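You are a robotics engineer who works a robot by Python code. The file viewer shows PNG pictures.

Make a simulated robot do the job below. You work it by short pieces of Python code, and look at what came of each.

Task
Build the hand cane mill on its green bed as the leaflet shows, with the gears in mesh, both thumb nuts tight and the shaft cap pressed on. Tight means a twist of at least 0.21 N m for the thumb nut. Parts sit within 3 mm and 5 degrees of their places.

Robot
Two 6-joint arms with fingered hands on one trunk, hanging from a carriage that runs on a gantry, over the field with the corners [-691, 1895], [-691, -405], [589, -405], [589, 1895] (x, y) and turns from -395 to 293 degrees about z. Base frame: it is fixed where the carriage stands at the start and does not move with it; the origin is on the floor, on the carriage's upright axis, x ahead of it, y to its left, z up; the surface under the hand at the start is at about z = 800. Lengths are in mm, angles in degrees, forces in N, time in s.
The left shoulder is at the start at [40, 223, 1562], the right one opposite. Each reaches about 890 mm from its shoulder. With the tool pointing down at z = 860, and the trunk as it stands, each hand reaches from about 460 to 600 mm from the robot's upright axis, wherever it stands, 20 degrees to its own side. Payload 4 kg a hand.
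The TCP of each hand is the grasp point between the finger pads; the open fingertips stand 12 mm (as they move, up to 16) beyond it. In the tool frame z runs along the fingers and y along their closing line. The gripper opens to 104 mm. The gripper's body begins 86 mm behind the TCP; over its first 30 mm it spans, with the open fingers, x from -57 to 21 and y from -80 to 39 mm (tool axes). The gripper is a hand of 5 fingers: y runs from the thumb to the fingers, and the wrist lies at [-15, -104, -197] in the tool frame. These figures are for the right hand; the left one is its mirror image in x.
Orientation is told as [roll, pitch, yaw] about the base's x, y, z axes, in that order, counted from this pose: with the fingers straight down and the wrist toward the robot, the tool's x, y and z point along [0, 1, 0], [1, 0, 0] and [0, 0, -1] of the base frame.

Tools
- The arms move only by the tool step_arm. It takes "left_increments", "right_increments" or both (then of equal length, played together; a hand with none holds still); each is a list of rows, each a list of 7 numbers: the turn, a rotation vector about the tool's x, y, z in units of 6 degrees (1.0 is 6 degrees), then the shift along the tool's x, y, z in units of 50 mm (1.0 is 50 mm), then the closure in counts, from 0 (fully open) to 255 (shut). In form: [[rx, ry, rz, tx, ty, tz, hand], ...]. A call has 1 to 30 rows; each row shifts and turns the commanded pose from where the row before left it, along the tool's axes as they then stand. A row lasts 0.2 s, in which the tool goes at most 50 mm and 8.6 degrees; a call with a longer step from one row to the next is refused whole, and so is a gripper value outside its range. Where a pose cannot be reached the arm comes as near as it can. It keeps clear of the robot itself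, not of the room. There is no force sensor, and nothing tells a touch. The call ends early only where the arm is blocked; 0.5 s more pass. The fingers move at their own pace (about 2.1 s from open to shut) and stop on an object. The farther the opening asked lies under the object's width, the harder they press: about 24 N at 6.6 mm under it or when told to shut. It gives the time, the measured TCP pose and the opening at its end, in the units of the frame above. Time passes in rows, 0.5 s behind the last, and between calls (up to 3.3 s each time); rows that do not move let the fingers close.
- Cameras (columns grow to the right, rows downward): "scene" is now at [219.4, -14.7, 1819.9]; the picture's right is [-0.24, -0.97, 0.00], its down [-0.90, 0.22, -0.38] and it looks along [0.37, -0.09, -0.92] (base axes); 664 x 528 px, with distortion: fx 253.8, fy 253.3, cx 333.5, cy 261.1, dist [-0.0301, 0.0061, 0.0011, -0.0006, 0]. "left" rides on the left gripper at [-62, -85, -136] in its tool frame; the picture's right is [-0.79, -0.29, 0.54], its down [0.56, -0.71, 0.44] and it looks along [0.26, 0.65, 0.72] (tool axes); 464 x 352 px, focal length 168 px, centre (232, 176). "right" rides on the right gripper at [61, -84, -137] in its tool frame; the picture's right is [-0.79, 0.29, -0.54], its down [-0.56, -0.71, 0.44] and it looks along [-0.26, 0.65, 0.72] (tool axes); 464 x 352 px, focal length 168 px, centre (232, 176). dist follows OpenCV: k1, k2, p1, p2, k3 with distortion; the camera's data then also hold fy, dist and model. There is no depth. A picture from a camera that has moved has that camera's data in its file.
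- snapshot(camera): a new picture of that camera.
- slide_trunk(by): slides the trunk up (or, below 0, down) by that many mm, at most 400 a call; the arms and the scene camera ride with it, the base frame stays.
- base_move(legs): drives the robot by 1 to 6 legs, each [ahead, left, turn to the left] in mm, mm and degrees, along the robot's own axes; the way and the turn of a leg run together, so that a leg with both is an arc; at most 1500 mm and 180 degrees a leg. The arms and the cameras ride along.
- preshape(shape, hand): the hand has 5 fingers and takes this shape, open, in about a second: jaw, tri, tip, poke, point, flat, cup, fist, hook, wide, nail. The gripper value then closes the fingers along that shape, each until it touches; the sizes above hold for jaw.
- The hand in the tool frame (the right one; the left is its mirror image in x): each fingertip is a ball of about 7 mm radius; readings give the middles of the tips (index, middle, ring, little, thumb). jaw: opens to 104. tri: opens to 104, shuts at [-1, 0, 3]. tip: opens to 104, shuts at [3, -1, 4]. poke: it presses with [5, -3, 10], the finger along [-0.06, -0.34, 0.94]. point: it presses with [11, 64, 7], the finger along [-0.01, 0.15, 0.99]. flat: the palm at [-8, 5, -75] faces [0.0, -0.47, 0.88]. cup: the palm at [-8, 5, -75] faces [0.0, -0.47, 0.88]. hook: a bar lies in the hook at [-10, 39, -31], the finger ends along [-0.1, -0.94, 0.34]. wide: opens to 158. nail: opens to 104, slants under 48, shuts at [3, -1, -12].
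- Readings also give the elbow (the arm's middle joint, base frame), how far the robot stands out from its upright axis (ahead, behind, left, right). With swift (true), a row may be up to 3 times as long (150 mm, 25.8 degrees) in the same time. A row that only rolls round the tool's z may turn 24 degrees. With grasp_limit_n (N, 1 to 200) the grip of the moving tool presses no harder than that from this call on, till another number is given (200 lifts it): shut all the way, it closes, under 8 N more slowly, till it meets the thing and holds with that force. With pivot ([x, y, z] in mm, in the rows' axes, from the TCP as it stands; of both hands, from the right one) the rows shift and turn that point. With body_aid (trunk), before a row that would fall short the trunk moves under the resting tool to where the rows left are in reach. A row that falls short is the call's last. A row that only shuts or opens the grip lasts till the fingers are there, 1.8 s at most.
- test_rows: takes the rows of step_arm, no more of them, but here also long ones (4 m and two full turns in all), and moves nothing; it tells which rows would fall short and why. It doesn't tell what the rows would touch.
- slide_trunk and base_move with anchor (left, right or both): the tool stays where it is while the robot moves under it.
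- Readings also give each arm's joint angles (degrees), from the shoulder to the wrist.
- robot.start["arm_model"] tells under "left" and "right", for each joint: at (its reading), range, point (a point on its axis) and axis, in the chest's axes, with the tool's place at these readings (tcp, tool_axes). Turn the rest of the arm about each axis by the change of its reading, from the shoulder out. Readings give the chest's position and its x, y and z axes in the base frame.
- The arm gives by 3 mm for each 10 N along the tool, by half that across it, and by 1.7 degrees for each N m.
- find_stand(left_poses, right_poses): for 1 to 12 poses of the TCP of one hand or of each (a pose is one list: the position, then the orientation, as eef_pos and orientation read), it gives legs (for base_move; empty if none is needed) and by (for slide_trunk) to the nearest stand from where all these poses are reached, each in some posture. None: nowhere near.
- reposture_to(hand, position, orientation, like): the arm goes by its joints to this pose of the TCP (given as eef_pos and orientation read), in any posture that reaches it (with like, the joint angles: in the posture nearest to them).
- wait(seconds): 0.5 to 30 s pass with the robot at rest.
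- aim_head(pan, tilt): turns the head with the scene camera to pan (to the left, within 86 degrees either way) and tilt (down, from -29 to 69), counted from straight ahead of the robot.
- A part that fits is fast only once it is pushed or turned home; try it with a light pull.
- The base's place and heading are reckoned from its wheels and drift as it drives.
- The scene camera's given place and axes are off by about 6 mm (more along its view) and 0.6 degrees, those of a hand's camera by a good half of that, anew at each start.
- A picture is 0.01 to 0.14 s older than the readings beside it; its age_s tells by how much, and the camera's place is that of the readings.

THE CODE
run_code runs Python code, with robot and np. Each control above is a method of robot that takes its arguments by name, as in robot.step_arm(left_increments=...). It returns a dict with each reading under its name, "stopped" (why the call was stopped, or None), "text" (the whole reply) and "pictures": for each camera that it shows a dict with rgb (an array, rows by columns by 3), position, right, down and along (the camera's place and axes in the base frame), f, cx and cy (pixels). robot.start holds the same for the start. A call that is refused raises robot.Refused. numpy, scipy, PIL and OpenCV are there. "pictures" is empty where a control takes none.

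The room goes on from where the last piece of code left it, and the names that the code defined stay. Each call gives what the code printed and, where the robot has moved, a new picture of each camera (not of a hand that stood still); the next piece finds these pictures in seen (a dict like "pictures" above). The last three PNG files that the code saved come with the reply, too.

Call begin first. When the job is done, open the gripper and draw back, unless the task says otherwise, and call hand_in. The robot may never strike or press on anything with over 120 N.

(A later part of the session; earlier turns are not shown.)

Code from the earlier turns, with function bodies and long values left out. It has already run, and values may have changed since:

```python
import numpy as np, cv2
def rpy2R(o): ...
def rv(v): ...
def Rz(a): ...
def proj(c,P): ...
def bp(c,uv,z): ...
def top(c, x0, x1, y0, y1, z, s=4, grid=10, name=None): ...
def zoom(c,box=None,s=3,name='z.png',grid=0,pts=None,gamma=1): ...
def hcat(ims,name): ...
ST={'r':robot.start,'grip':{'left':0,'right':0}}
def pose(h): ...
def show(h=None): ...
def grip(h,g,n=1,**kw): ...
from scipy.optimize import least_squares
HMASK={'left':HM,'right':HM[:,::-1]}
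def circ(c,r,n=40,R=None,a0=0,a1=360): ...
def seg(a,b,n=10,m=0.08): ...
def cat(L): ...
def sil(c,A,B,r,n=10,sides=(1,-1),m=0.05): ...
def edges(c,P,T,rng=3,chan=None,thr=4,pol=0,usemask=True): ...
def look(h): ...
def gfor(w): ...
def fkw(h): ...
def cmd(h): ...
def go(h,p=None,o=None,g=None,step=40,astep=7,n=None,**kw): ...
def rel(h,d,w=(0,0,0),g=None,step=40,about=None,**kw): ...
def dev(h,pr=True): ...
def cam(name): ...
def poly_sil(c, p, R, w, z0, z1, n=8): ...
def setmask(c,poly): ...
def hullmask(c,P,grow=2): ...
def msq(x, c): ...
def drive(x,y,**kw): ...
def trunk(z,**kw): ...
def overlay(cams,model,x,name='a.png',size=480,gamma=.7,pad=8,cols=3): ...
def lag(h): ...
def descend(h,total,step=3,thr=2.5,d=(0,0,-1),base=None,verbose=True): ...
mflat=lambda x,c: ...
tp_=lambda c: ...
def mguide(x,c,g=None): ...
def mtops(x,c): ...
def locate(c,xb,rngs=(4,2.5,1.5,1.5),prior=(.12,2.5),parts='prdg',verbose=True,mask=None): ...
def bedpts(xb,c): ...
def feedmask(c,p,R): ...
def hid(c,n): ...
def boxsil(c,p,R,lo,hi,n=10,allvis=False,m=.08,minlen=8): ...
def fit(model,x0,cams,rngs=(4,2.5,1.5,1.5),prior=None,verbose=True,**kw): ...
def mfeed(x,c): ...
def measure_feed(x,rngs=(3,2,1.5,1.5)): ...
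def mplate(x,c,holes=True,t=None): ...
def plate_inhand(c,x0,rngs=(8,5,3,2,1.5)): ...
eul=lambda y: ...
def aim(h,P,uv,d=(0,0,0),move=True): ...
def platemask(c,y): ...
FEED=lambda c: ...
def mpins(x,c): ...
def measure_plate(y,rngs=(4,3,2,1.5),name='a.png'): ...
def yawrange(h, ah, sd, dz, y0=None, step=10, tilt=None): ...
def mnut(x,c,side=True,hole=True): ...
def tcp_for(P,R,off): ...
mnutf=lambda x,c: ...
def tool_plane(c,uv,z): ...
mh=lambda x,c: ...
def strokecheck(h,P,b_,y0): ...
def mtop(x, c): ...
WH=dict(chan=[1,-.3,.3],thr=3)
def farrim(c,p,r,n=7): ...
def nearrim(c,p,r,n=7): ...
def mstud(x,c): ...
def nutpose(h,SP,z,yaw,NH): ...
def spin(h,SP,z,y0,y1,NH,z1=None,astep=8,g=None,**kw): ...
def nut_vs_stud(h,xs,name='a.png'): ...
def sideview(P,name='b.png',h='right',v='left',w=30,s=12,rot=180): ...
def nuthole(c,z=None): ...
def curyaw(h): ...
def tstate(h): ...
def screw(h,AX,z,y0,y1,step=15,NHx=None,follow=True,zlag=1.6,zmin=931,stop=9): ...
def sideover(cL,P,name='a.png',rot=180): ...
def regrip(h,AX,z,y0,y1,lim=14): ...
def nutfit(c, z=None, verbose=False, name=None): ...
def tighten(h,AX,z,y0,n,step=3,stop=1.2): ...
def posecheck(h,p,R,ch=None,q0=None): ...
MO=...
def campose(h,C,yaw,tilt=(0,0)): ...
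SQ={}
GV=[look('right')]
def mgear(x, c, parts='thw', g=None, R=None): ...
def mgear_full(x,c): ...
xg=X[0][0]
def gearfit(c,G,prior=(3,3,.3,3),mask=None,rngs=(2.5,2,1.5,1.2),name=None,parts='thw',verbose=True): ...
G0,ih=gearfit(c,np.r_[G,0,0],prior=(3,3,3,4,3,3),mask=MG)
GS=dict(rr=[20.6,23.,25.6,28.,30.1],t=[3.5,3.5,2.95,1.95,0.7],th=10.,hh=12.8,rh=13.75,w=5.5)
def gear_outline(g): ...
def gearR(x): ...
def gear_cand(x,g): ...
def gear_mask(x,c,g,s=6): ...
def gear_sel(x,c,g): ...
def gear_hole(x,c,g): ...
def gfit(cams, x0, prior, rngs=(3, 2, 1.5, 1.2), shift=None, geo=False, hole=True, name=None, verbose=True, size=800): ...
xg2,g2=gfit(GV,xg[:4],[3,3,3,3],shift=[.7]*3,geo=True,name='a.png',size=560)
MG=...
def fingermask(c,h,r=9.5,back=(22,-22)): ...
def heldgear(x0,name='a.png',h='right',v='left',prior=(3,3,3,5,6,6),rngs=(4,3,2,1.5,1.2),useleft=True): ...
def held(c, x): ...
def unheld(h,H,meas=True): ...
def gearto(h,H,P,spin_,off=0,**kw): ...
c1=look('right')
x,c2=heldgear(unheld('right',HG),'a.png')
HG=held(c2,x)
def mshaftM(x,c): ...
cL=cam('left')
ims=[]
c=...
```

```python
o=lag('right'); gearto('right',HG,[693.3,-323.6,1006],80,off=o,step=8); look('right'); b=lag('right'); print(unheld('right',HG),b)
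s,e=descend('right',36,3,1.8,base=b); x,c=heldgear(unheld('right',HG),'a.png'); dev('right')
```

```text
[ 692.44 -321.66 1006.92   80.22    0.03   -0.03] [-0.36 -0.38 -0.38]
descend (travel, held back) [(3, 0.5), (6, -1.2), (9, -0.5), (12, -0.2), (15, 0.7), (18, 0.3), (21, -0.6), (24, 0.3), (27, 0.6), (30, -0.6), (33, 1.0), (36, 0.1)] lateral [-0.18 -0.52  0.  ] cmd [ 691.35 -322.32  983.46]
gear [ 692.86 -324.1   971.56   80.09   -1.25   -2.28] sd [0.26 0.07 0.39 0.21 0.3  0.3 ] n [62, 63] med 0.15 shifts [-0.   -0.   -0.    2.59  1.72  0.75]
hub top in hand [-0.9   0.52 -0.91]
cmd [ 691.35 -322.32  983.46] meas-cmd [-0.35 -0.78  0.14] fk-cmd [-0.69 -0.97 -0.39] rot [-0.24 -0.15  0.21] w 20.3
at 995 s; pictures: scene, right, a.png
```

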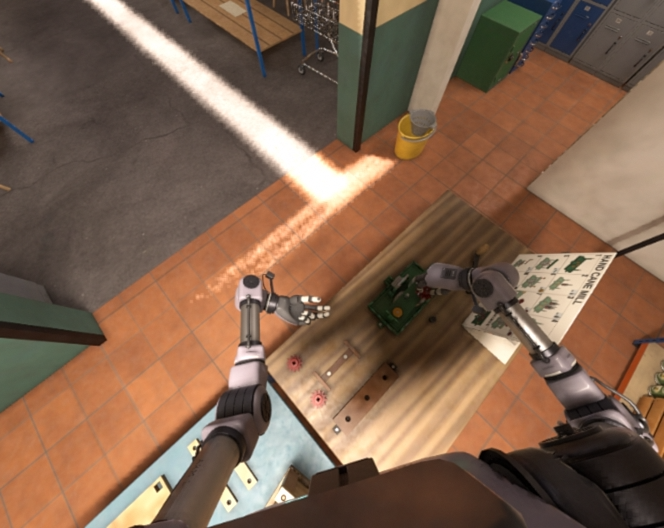

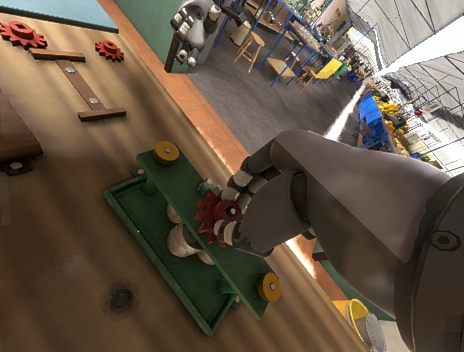

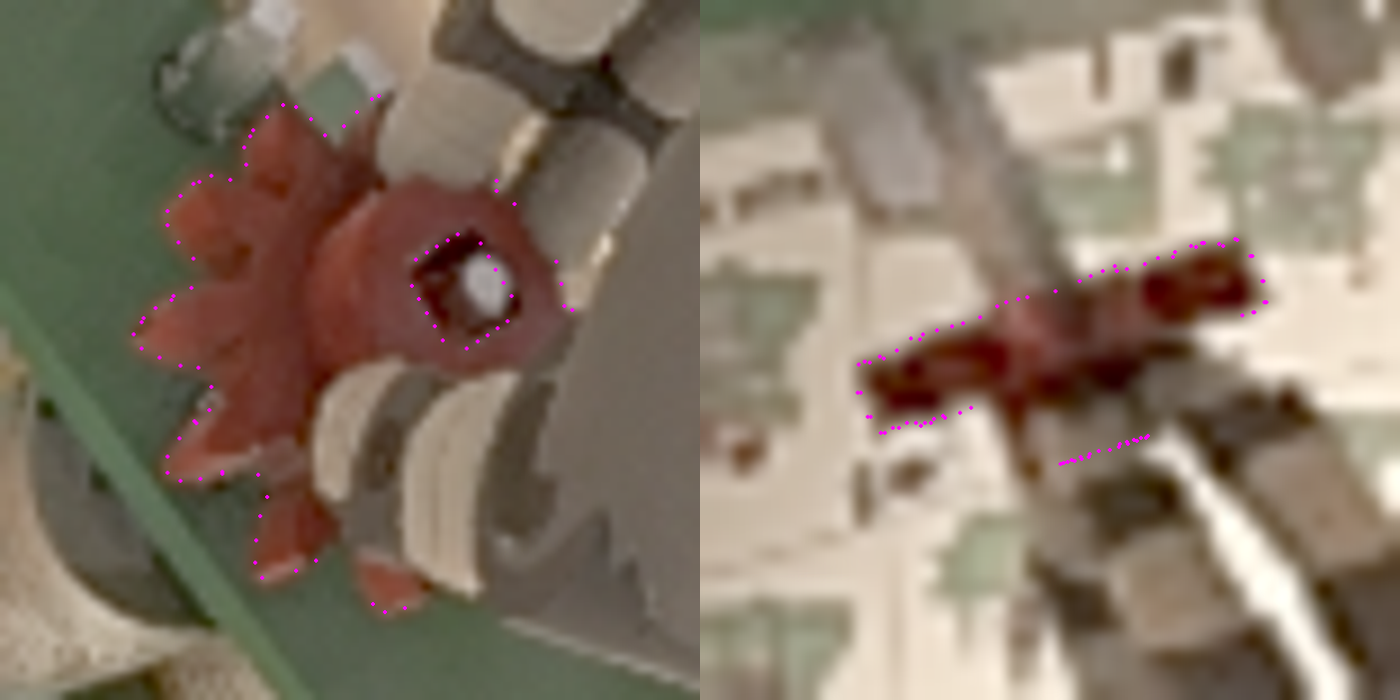

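```python
HG=held(c,x)
s,e=descend('right',20,4,2.0,base=b)
if e<2:
    P=unheld('right',HG,False)[:3]; rel('right',[0,0,0],[0,0,10],about=P,astep=2.5); dev('right')
    s,e=descend('right',16,4,2.0,base=b)
    if e<2: s,e=descend('right',9,1.5,1.5,base=b)
x,c=heldgear(unheld('right',HG),'a.png'); dev('right')
```

```text
descend (travel, held back) [(4, -0.5), (8, -0.2), (12, 0.4), (16, -0.0), (20, -0.3)] lateral [ 0.06 -0.78  0.  ] cmd [ 691.45 -322.37  963.5 ]
cmd [ 691.42 -322.77  963.57] meas-cmd [-0.02 -1.43 -0.17] fk-cmd [-0.31 -1.76 -0.44] rot [-0.06 -0.21 -0.38] w 20.3
descend (travel, held back) [(4, 1.5), (8, 2.1)] lateral [ 0.14 -1.25  0.  ] cmd [ 691.42 -322.77  955.57]
gear [ 693.21 -323.91  945.8    87.58   -0.23   -0.44] sd [0.27 0.07 0.42 0.24 0.34 0.35] n [53, 45] med 0.16 shifts [-0.   -0.    0.    2.01  2.13 -0.63]
hub top in hand [-0.65  1.1  -1.07]
cmd [ 691.42 -322.77  955.57] meas-cmd [ 0.58 -1.63  2.13] fk-cmd [-0.62 -1.63  1.58] rot [-0.06 -0.21 -0.28] w 19.8
at 1000 s; pictures: scene, right, a.png
```

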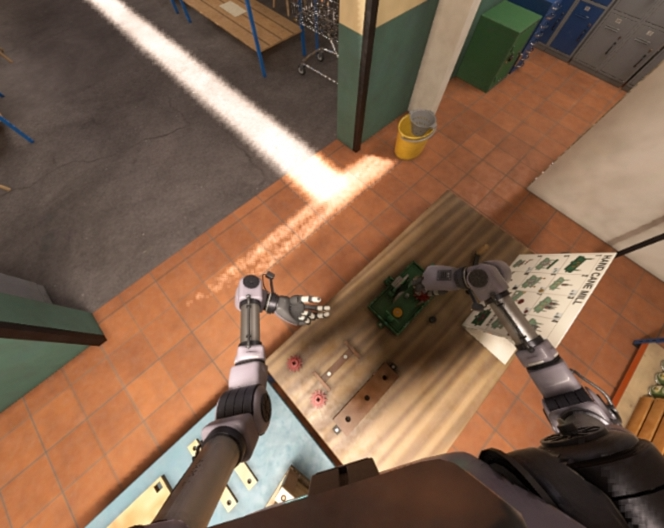

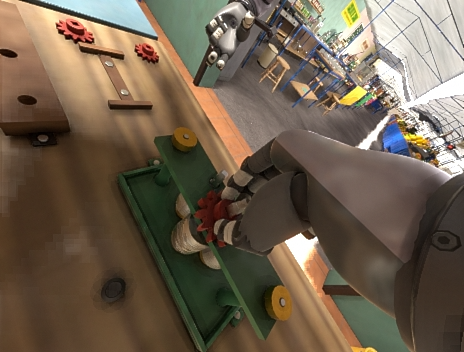

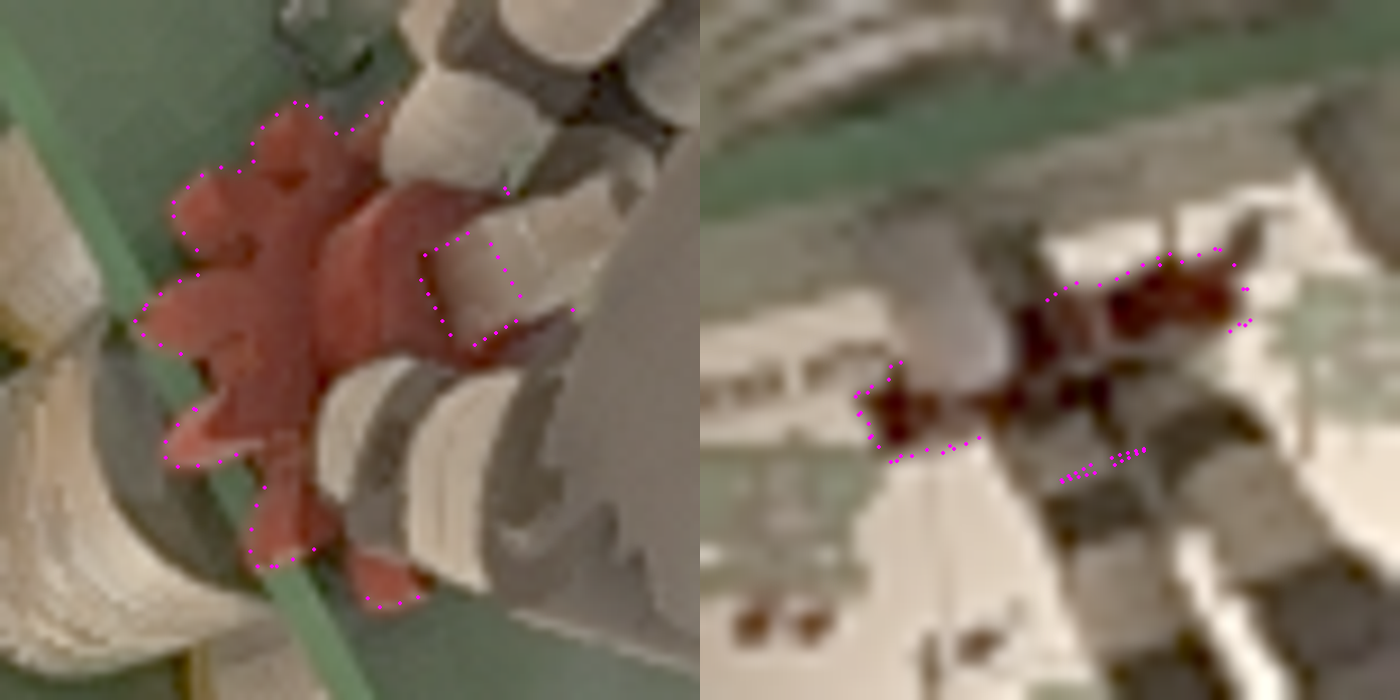

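```python
HG=held(c,x); rel('right',[0,-1.3,0]); dev('right')
s,e=descend('right',18,1.5,3.0,base=b)
x,c=heldgear(unheld('right',HG),'a.png'); dev('right')
```

```text
cmd [ 691.42 -324.07  955.57] meas-cmd [ 0.58 -0.43  2.23] fk-cmd [-0.15 -0.61  2.06] rot [-0.03 -0.07 -0.28] w 19.8
descend (travel, held back) [(1.5, 2.5), (3.0, 1.6), (4.5, 2.2), (6.0, 2.9), (7.5, 2.7), (9.0, 2.8), (10.5, 2.3), (12.0, 2.2), (13.5, 3.5)] lateral [ 0.48 -0.64  0.  ] cmd [ 691.45 -324.1   942.08]
gear [ 693.83 -324.12  933.64   88.43   -1.23    7.16] sd [0.3  0.08 0.47 0.31 0.42 0.56] n [42, 30] med 0.22 shifts [-0.   -0.   -0.   -0.34  0.18  3.49]
hub top in hand [-1.67  2.94 -1.24]
cmd [ 691.45 -324.1   942.08] meas-cmd [ 0.15 -0.2   3.52] fk-cmd [ 0.47 -0.76  2.58] rot [ 0.08 -0.24 -0.28] w 20.4
at 1006 s; pictures: scene, right, a.png
```

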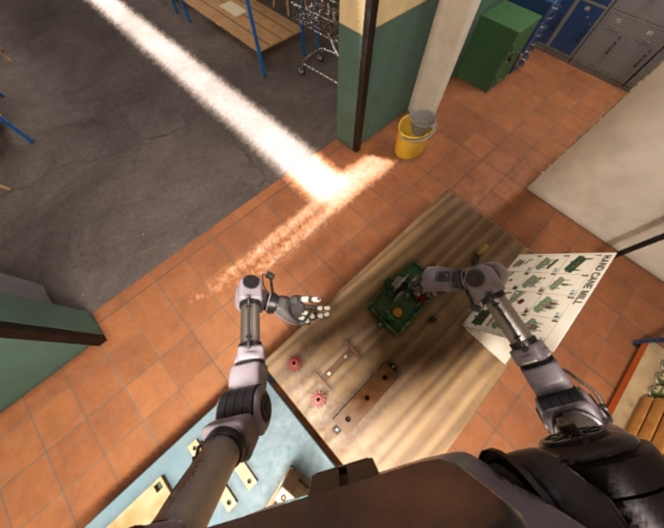

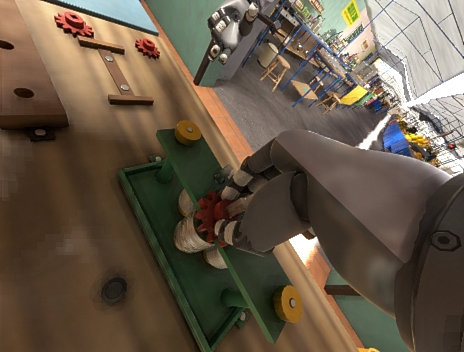

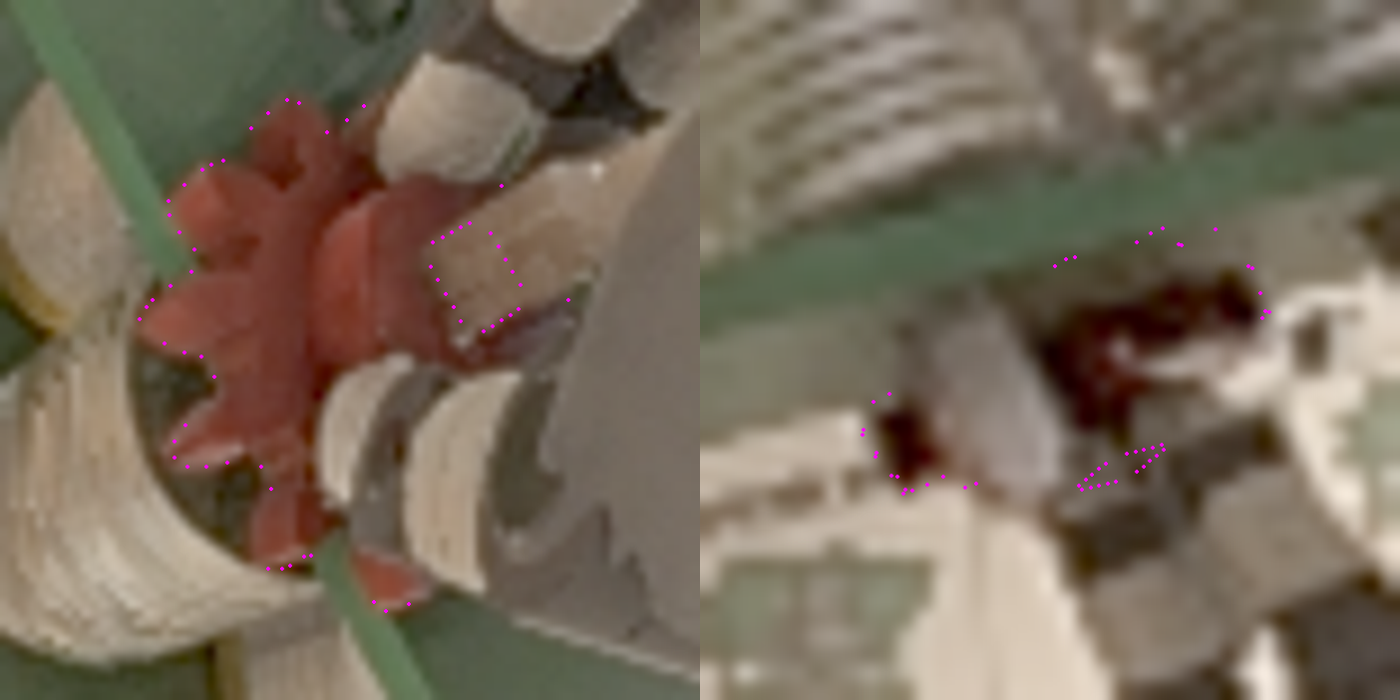

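```python
for i in range(2):
    rel('right',[0,0,-1.2]); print(pose('right')[0],fkw('right')[0],lag('right')-b)
rel('right',[0,0,4]); grip('right',gfor(34)); dev('right'); print(ST['r']['right_fingertips'])
rel('right',[0,0,15],step=8); grip('right',gfor(50)); rel('right',[0,0,65],step=15); dev('right')
go('right',*campose('right',[694,-325,1140],10),step=25); c1=look('right')
go('right',[760,-350,1010],[0,0,0]); c2=look('right'); cL=cam('left')
for c in(c1,c2): setmask(c,MO)
GM=gfit([c1,c2],[693.3,-324,930,88],[3,3,4,4],shift=[.6,.6],hole=False,name='a.png',size=700)
u,v=proj(cL,GM[:3]); zoom(cL,(u-35,v-35,u+35,v+35),12,None,gamma=.55).rotate(180).save('b.png')
```

```text
[ 692.  -324.6  942.9] [ 691.14 -325.    942.59] [ 0.34 -0.39  2.19]
[ 692.6 -325.1  941.9] [ 691.05 -324.54  941.85] [ 0.48 -0.25  2.56]
cmd [ 691.4  -324.09  943.67] meas-cmd [-0.9  -0.01  0.23] fk-cmd [-1.07 -0.97 -0.18] rot [ 0.02 -0.16 -0.08] w 34.7
[[7.6, 24.5, 3.8], [-10.0, 24.9, 4.0], [-25.0, -7.6, -56.0], [-41.7, -9.7, -63.8], [-0.1, -24.8, 3.4]]
cmd [ 691.4  -324.09 1023.67] meas-cmd [-1.3   0.49 -0.77] fk-cmd [-0.45 -0.45 -1.13] rot [-0.03 -0.07 -0.18] w 49.7
gear [ 693.29 -324.24  930.88   89.59] sd [0.42 0.42 0.49 0.05] n [138, 148] med 0.19 shifts [-0.    0.27 -0.19  0.01 -0.26  0.17]
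at 1016 s; pictures: scene, right, a.png, b.png
```

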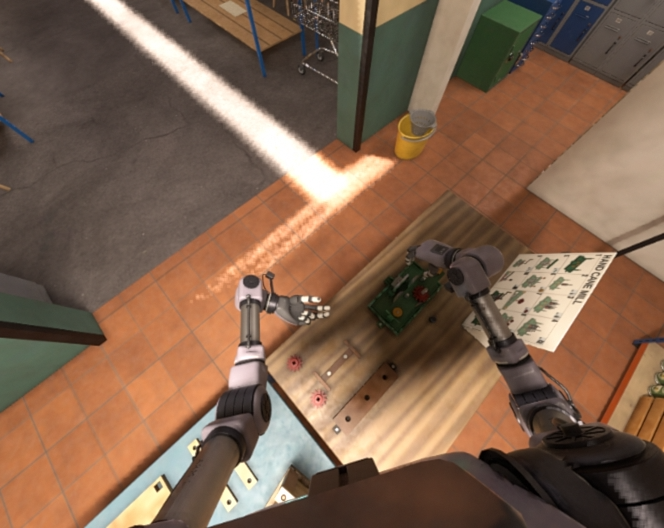

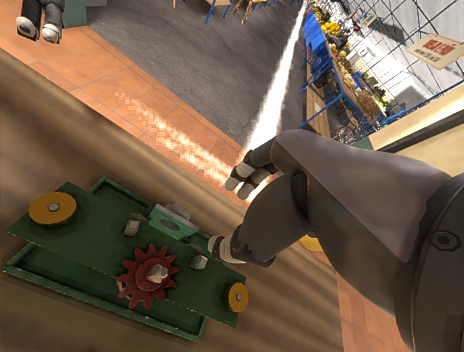

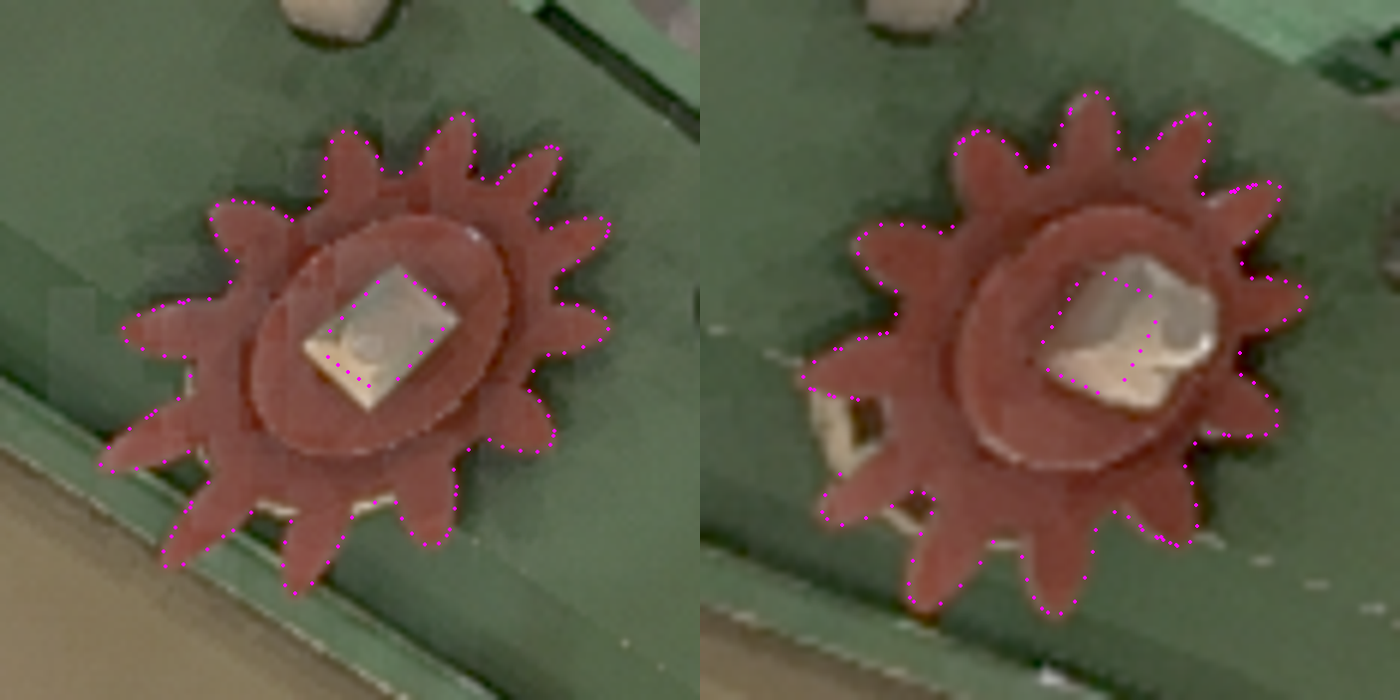

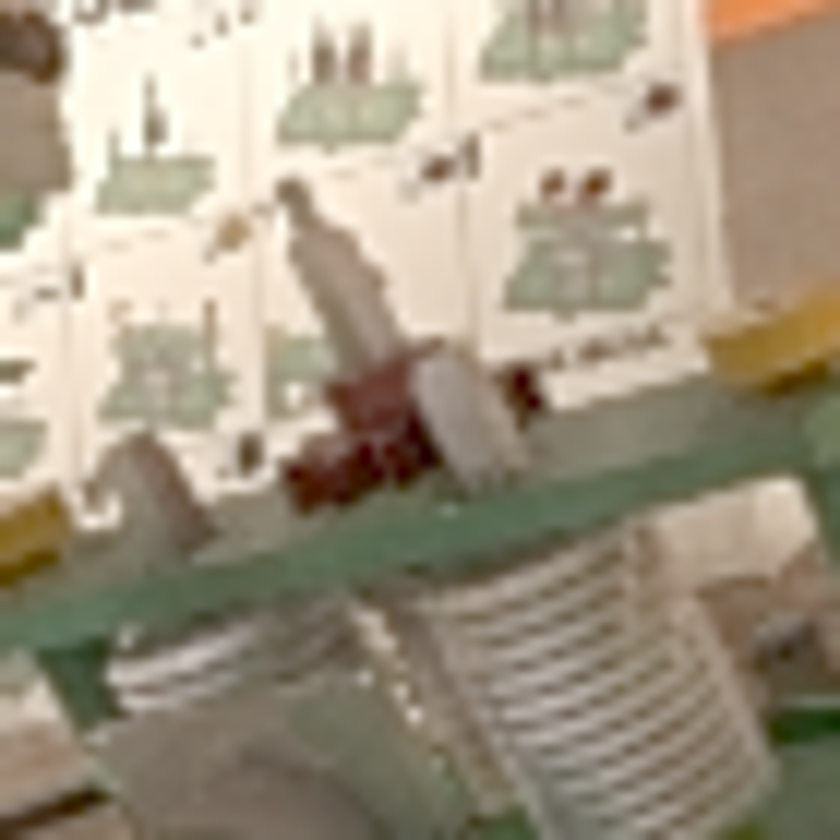

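```python
go('right',[800,-300,1020],[0,0,10]); trunk(1560); drive(585,360); show()
sc=cam('scene'); zoom(sc,(130,230,450,528),4,'a.png',gamma=.8)
```

```text
left [909.3, 146.9, 1055.7] [152.4, 68.9, -165.9] w 70.7 tri q [16.8, -6.6, 0.0, 61.4, 61.3, -104.7, 82.5] elb [822.4, 434.6, 1242.4]
right [824.2, -105.6, 1089.4] [0.1, -0.2, 9.9] w 49.7 tri q [-3.1, 19.3, 0.0, 113.4, 39.4, -76.9, -30.7] elb [463.6, 38.4, 1233.6]
base [585.2, 356.5, -30.1] chest [585.3, 358.4, 1560.1] t 1019.7
at 1020 s; pictures: scene, right, left, a.png
```

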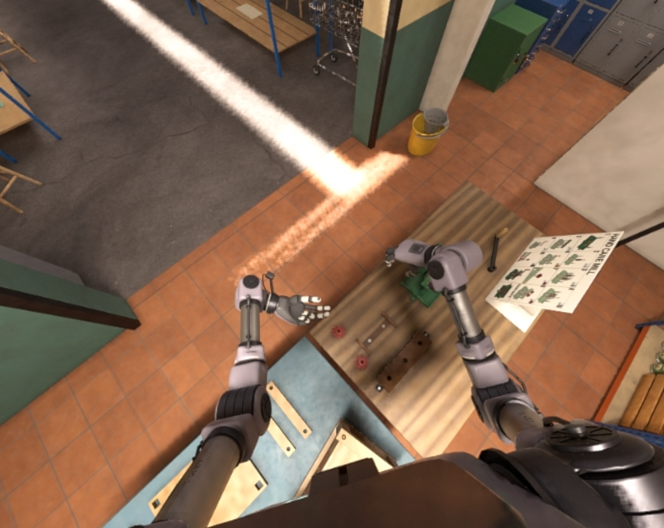

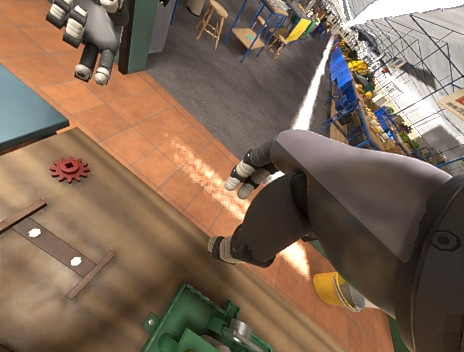

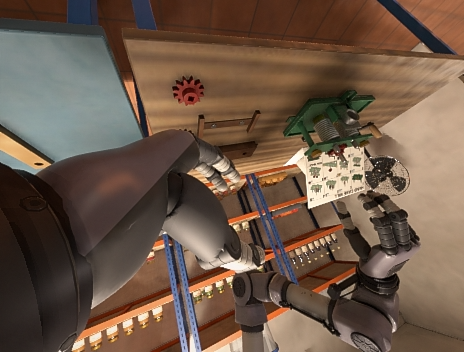

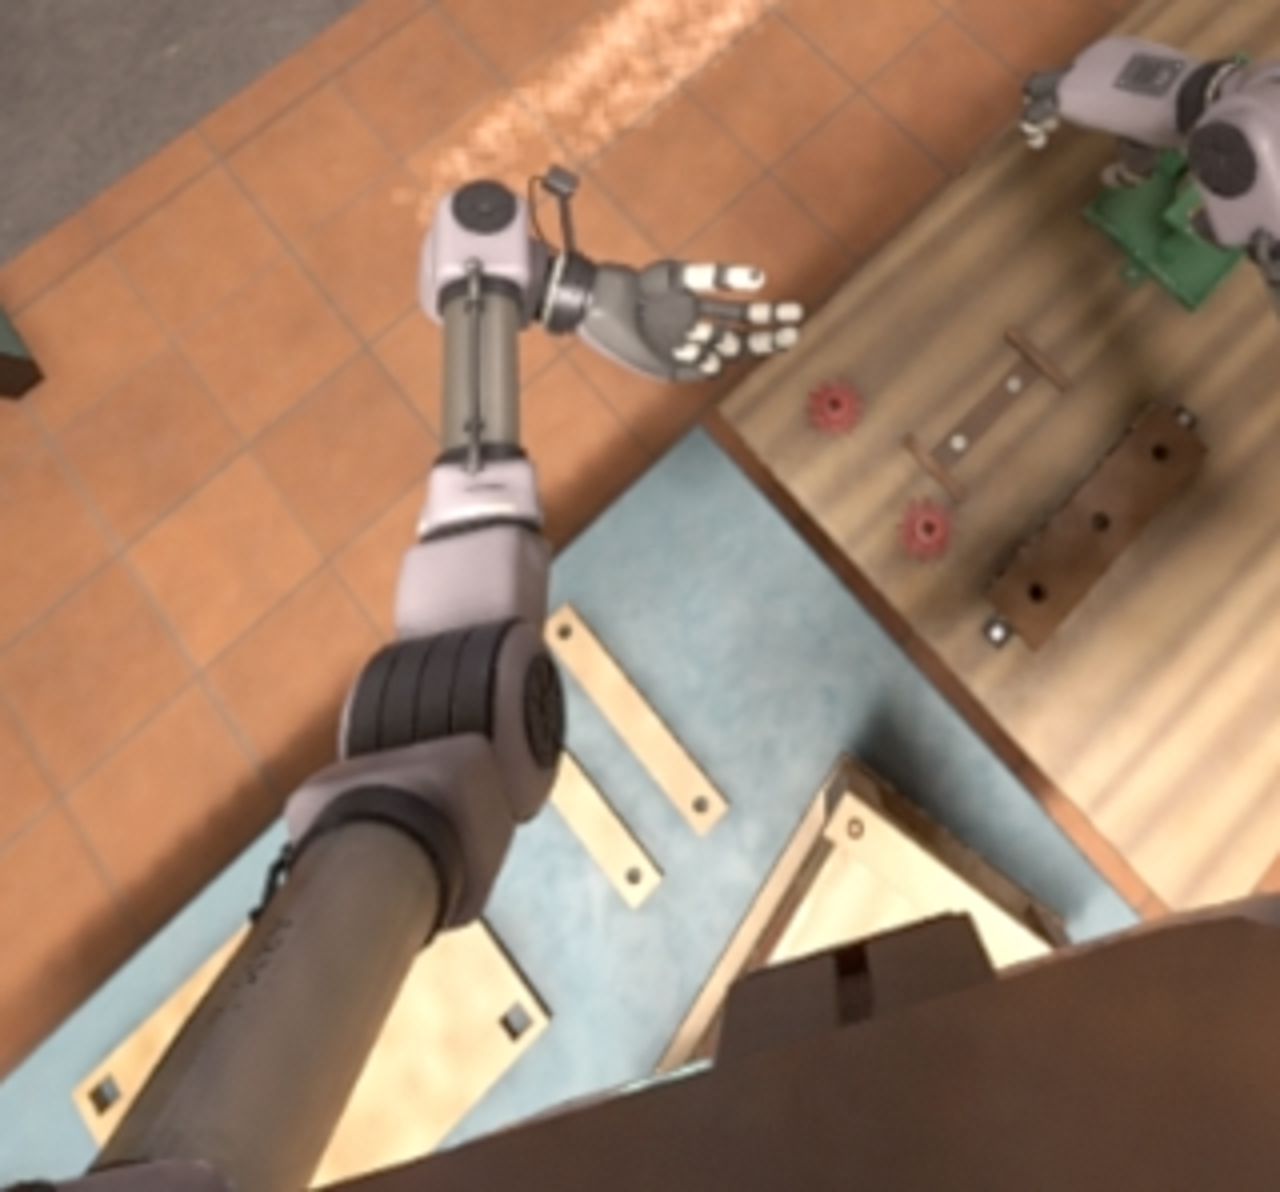

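```python
drive(585,560); trunk(1495); show()
go('right',[800,120,960],[0,0,15]); c1=look('right')
go('right',[850,125,900],[0,0,15]); c2=look('right')
ims=[top(c1,650,740,110,200,811,s=7),top(c2,795,885,95,185,811,s=7)]; hcat(ims,'a.png')
```

```text
left [910.2, 348.9, 991.5] [152.5, 69.0, -166.0] w 70.7 tri q [16.9, -6.6, 0.0, 61.3, 61.3, -104.7, 82.4] elb [819.6, 639.2, 1178.6]
right [823.9, 96.6, 1026.8] [0.0, -0.1, 9.7] w 49.7 tri q [-3.1, 19.2, 0.0, 113.3, 39.4, -76.8, -30.7] elb [461.3, 246.9, 1171.7]
base [588.3, 559.6, -30.1] chest [585.8, 563.3, 1495.5] t 1022.9
at 1026 s; pictures: scene, right, left, a.png
```

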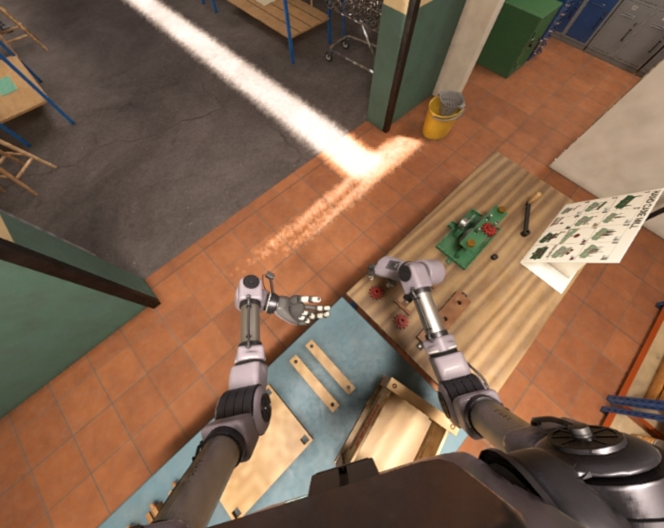

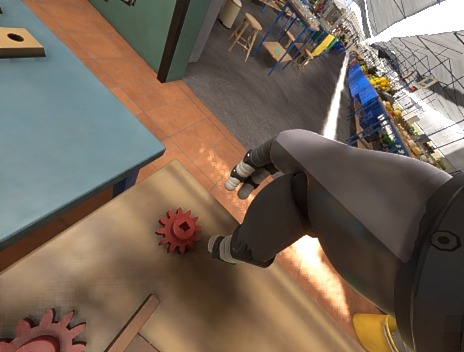

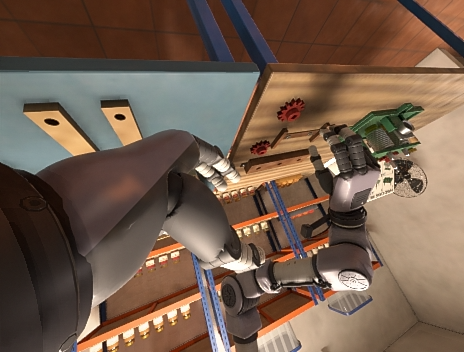

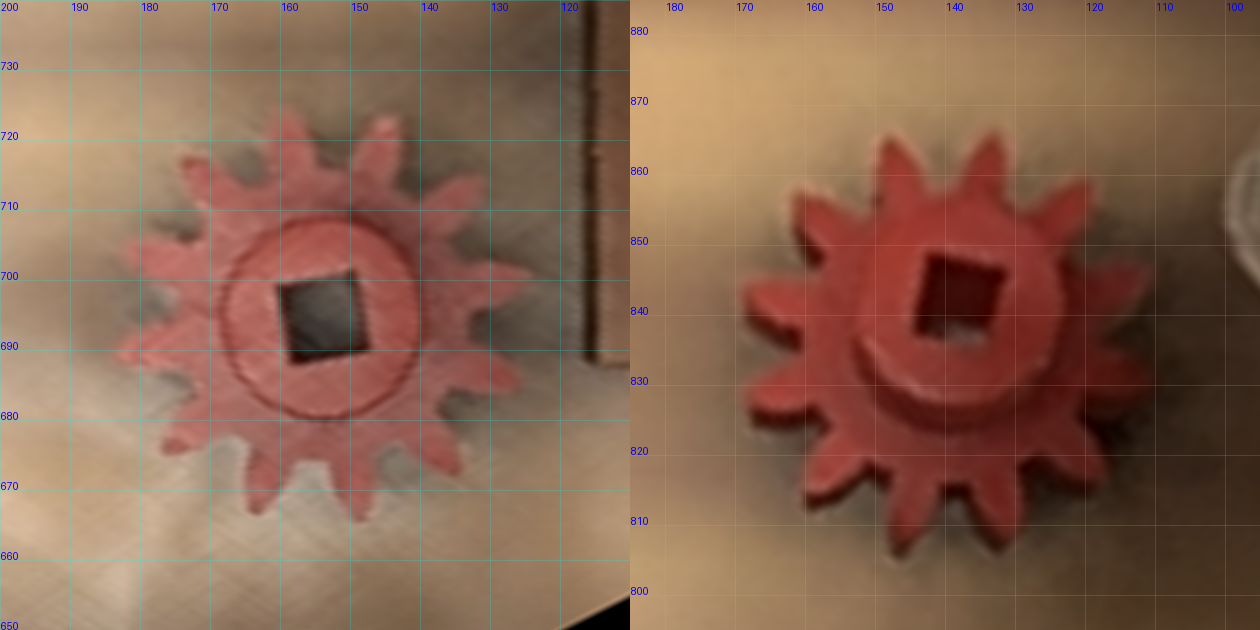

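```python
for c in(c1,c2): setmask(c,MO)
GA=gfit([c1],[694.5,154,811,11],[3,3,.3,3]); GB=gfit([c1,c2],[837,140,811,-13],[3,3,1,3],shift=[.6,.6])
sc=cam('scene'); print('crate corner',[bp(sc,(390,379),z) for z in(900,950,1000)])
def pickgear(G,yaw,lim=16):
    G=np.array(G,float); R=rpy2R([0,0,yaw]); go('right',G[:3]+[0,0,13+60]-R@[-1,0.8,0],R,g=gfor(42),step=25)
    go('right',G[:3]+[0,0,13+22]-R@[-1,0.8,0],R,step=15)
    def m(G):
        c=setmask(look('right'),MO); G=gfit([c],G,[3,3,.4,3],name='b.png',size=500); p,Rm=c['tcp']; ih=Rm.T@(G[:3]+[0,0,13]-p); print('hub top in hand',ih); return G,ih
    G,ih=m(G); b=lag('right'); d=ih-[-1,0.8,0]; rel('right',R@[d[0],d[1],0]); descend('right',d[2]-4,6,2,base=b)
    G,ih=m(G); d=ih-[-1,0.8,-0.5]
    if np.abs(d[:2]).max()>.8: rel('right',R@[d[0],d[1],0])
    descend('right',d[2],1.5,1.6,base=b); grip('right',gfor(34)); grip('right',255,grasp_limit_n=lim); dev('right')
    rel('right',[0,0,16],step=8); rel('right',[0,0,60],step=15)
    return heldgear(np.r_[G[:3]+[0,0,76],G[3],0,0])
x,c=pickgear(GB,15); HG=held(c,x)
```

```text
gear [694.94 153.95 810.82  10.87] sd [0.04 0.04 0.27 0.07] n [166] med 0.12 shifts 
gear [837.76 138.95 808.76 -12.7 ] sd [0.46 0.42 0.53 0.09] n [143, 134] med 0.14 shifts [ 0.11  0.19  0.41 -0.14 -0.15  0.4 ]
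crate corner [array([620.53, 341.5 , 900.  ]), array([629.2 , 347.27, 950.  ]), array([ 637.87,  353.04, 1000.  ])]
gear [838.19 138.85 809.36 -12.72] sd [0.18 0.08 0.3  0.13] n [91] med 0.14 shifts 
hub top in hand [-1.17  1.29 20.32]
descend (travel, held back) [(6, 0.1), (12, 0.6), (np.float64(16.3), 0.6)] lateral [-0.4  -0.11  0.  ] cmd [837.25 139.67 827.44]
gear [837.35 139.54 809.5  -12.61] sd [0.2  0.08 0.29 0.17] n [65] med 0.16 shifts 
hub top in hand [-0.45  1.01  2.79]
descend (travel, held back) [(1.5, 0.4), (3.0, 0.5), (np.float64(3.3), 1.3)] lateral [-0.28 -0.94  0.  ] cmd [837.25 139.67 824.15]
cmd [837.25 139.67 824.15] meas-cmd [ 0.45  0.23 -1.15] fk-cmd [ 0.64  0.91 -0.26] rot [ 0.12 -0.07 -0.1 ] w 17.5
gear [835.1  138.53 886.46 -13.03  -1.45   0.6 ] sd [0.2  0.09 0.34 0.18 0.31 0.33] n [67, 52] med 0.12 shifts [ 0.   -0.   -0.    0.25  2.   -0.71]
hub top in hand [-0.54 -0.72 -0.67]
at 1036 s; pictures: scene, right, b.png, a.png
```

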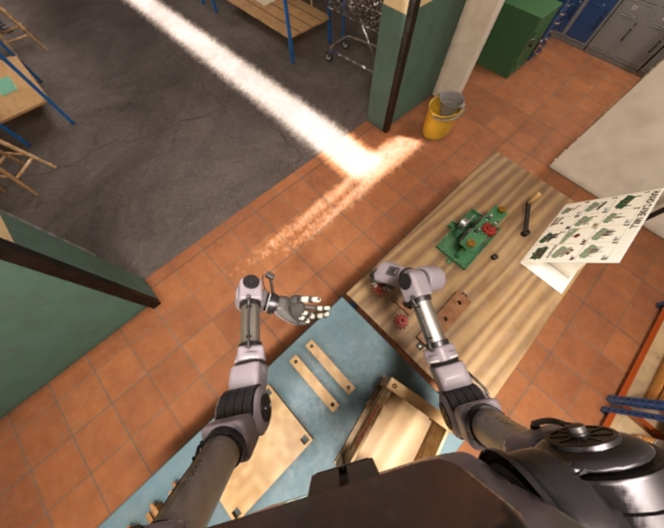

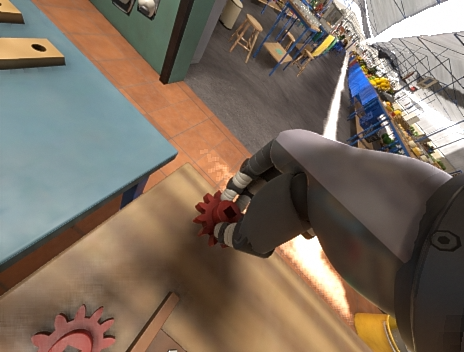

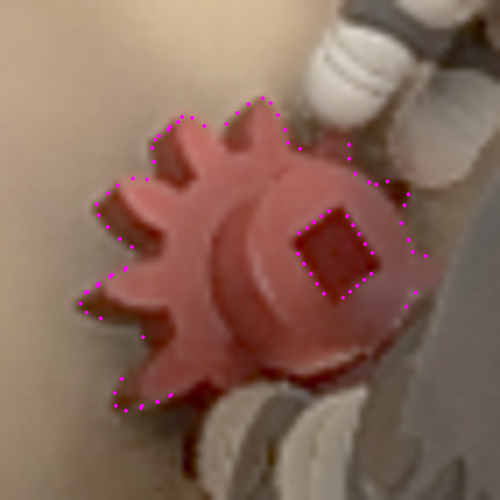

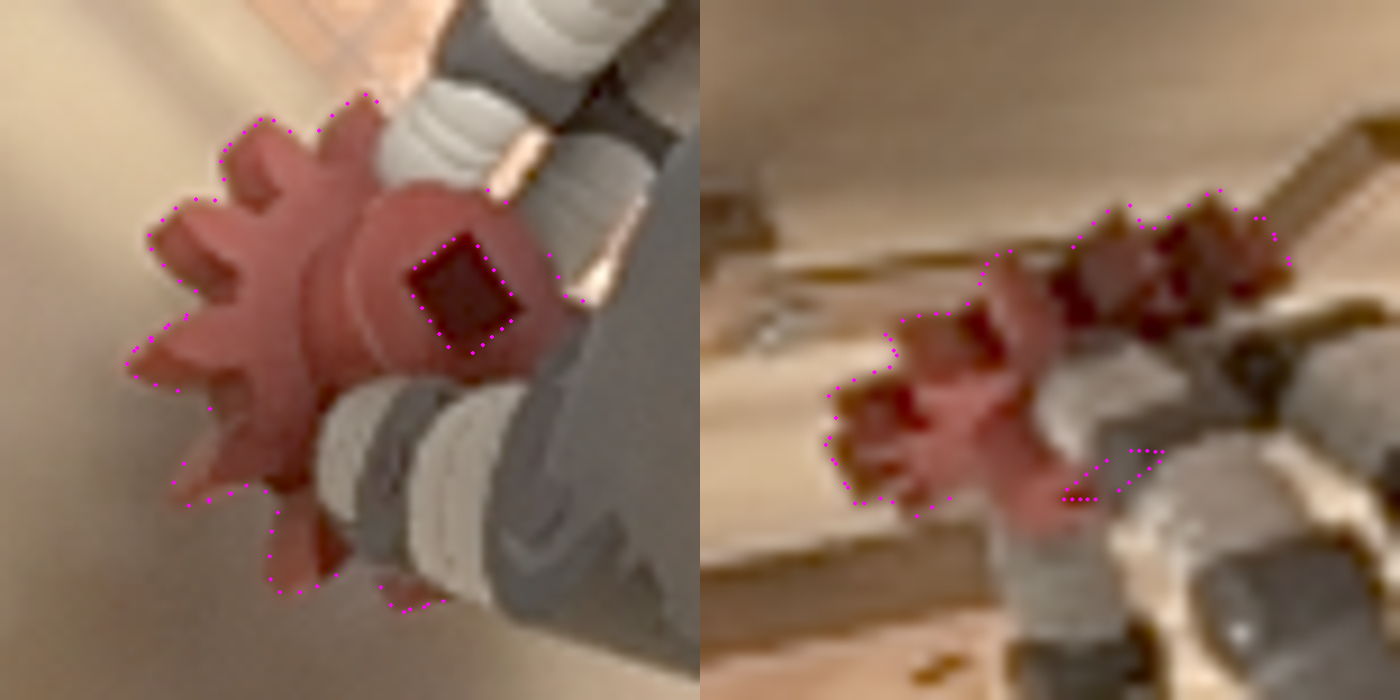

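```python
rel('right',[0,0,130],step=20); drive(585,130); show('right')
go('right',*campose('right',[724,-367,1150],5),step=20,astep=4); go('right',*campose('right',[724,-367,1100],5),step=20); c1=look('right')
c1['mask']=HMASK['right']
top(c1,660,760,-400,-290,943,s=8,grid=10,name='c.png')
SQ['R']=fit(msq,SQ['R'],[c1],rngs=(4,3,2,1.5,1.2),prior=[3,3,.1,8,.1],**WH)
GM=gfit([c1],GM,[3,3,.3,4],hole=False,name='a.png',size=600); overlay([c1],msq,SQ['R'],'b.png',size=400); print(lag('right'))
```

```text
right [834.1, -295.0, 1029.1] [0.1, 0.0, 14.6] w 16.2 tri q [-2.6, 11.3, 0.0, 115.7, 35.1, -83.1, -36.3] elb [484.9, -151.2, 1155.3]
fit [ 722.92 -368.54  943.     -1.16    5.36] sd [0.05 0.07 0.1  1.01 0.04] n [16] med 0.07
gear [ 693.21 -324.51  930.95   88.95] sd [0.06 0.09 0.24 0.15] n [38] med 0.21 shifts 
[-0.28  0.64 -0.5 ]
at 1045 s; pictures: scene, right, left, c.png, a.png, b.png
```

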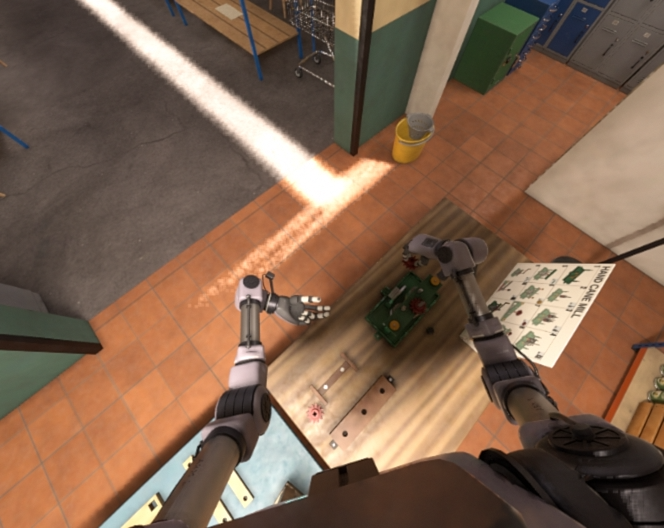

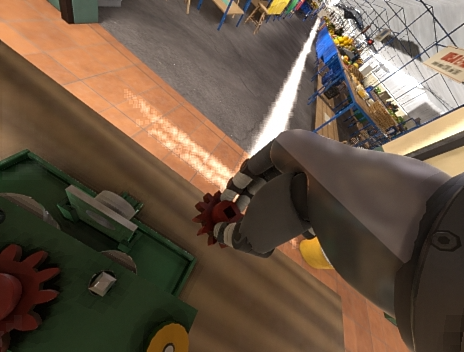

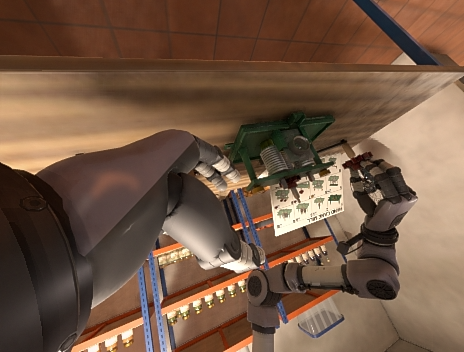

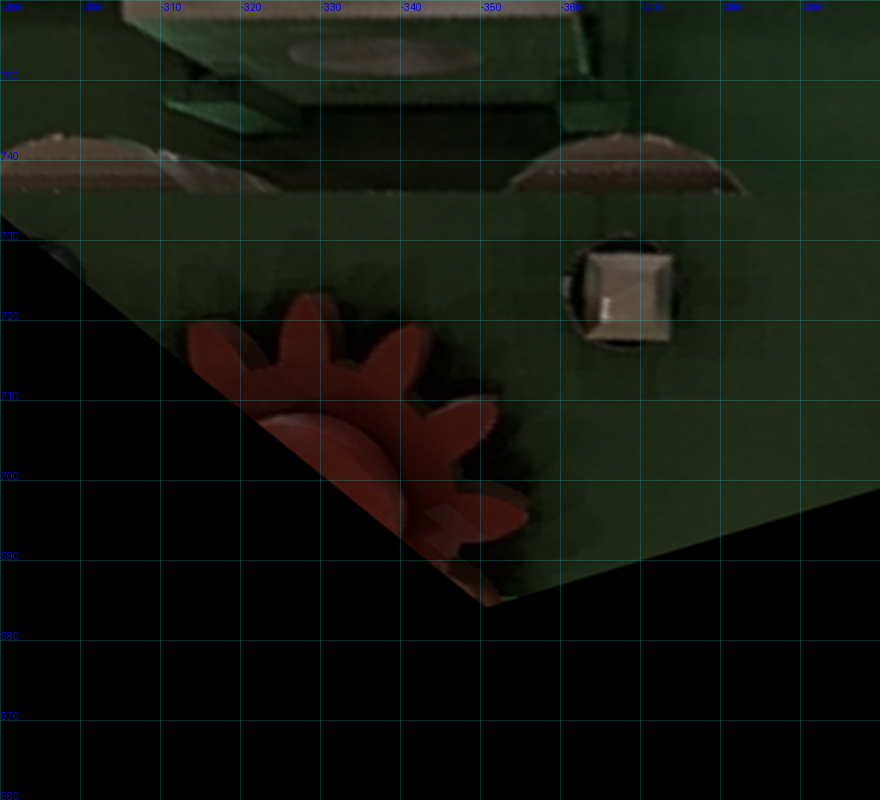

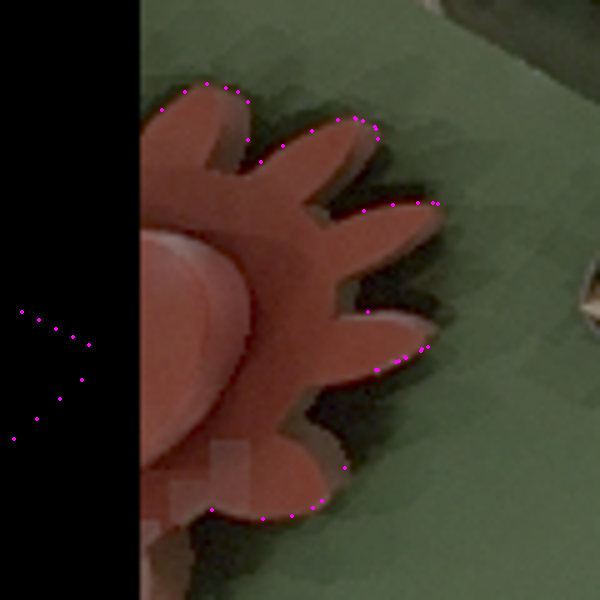

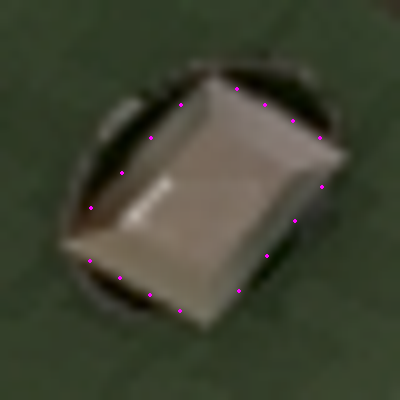

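```python
def meshangle(M,S):
    phi=np.degrees(np.arctan2(S[1]-M[1],S[0]-M[0])); a=2*phi-M[3]+15; return (a-S[3]+15)%30-15+S[3],phi
print(meshangle(GM,SQ['R']))
rel('right',[0,0,40],step=15); T=SQ['R']
gearto('right',HG,[T[0]+15,T[1]-15,990],T[3],step=15,astep=4); gearto('right',HG,[T[0],T[1],985],T[3],step=10); x,c=heldgear(unheld('right',HG),'a.png'); HG=held(c,x); dev('right')
u,v=proj(c,[T[0],T[1],940]); zoom(c,(u-45,v-45,u+45,v+45),9,'b.png',gamma=.55,pts=np.r_[msq(T,c)[0],msq(np.r_[T[:2],920.5,T[3:]],c)[0]])
```

```text
(np.float64(-5.917243634337797), np.float64(-55.985149664203114))
gear [ 722.75 -368.89  985.38   -1.21   -0.92    1.08] sd [0.23 0.06 0.37 0.19 0.27 0.28] n [67, 59] med 0.17 shifts [-0.   -0.   -0.    1.8   3.13  1.34]
hub top in hand [-0.18 -0.93 -1.02]
cmd [ 723.33 -367.72  997.35] meas-cmd [ 0.77 -0.28 -0.45] fk-cmd [0.23 0.74 0.01] rot [-0.07  0.03 -0.16] w 15.3
at 1049 s; pictures: scene, right, a.png, b.png
```

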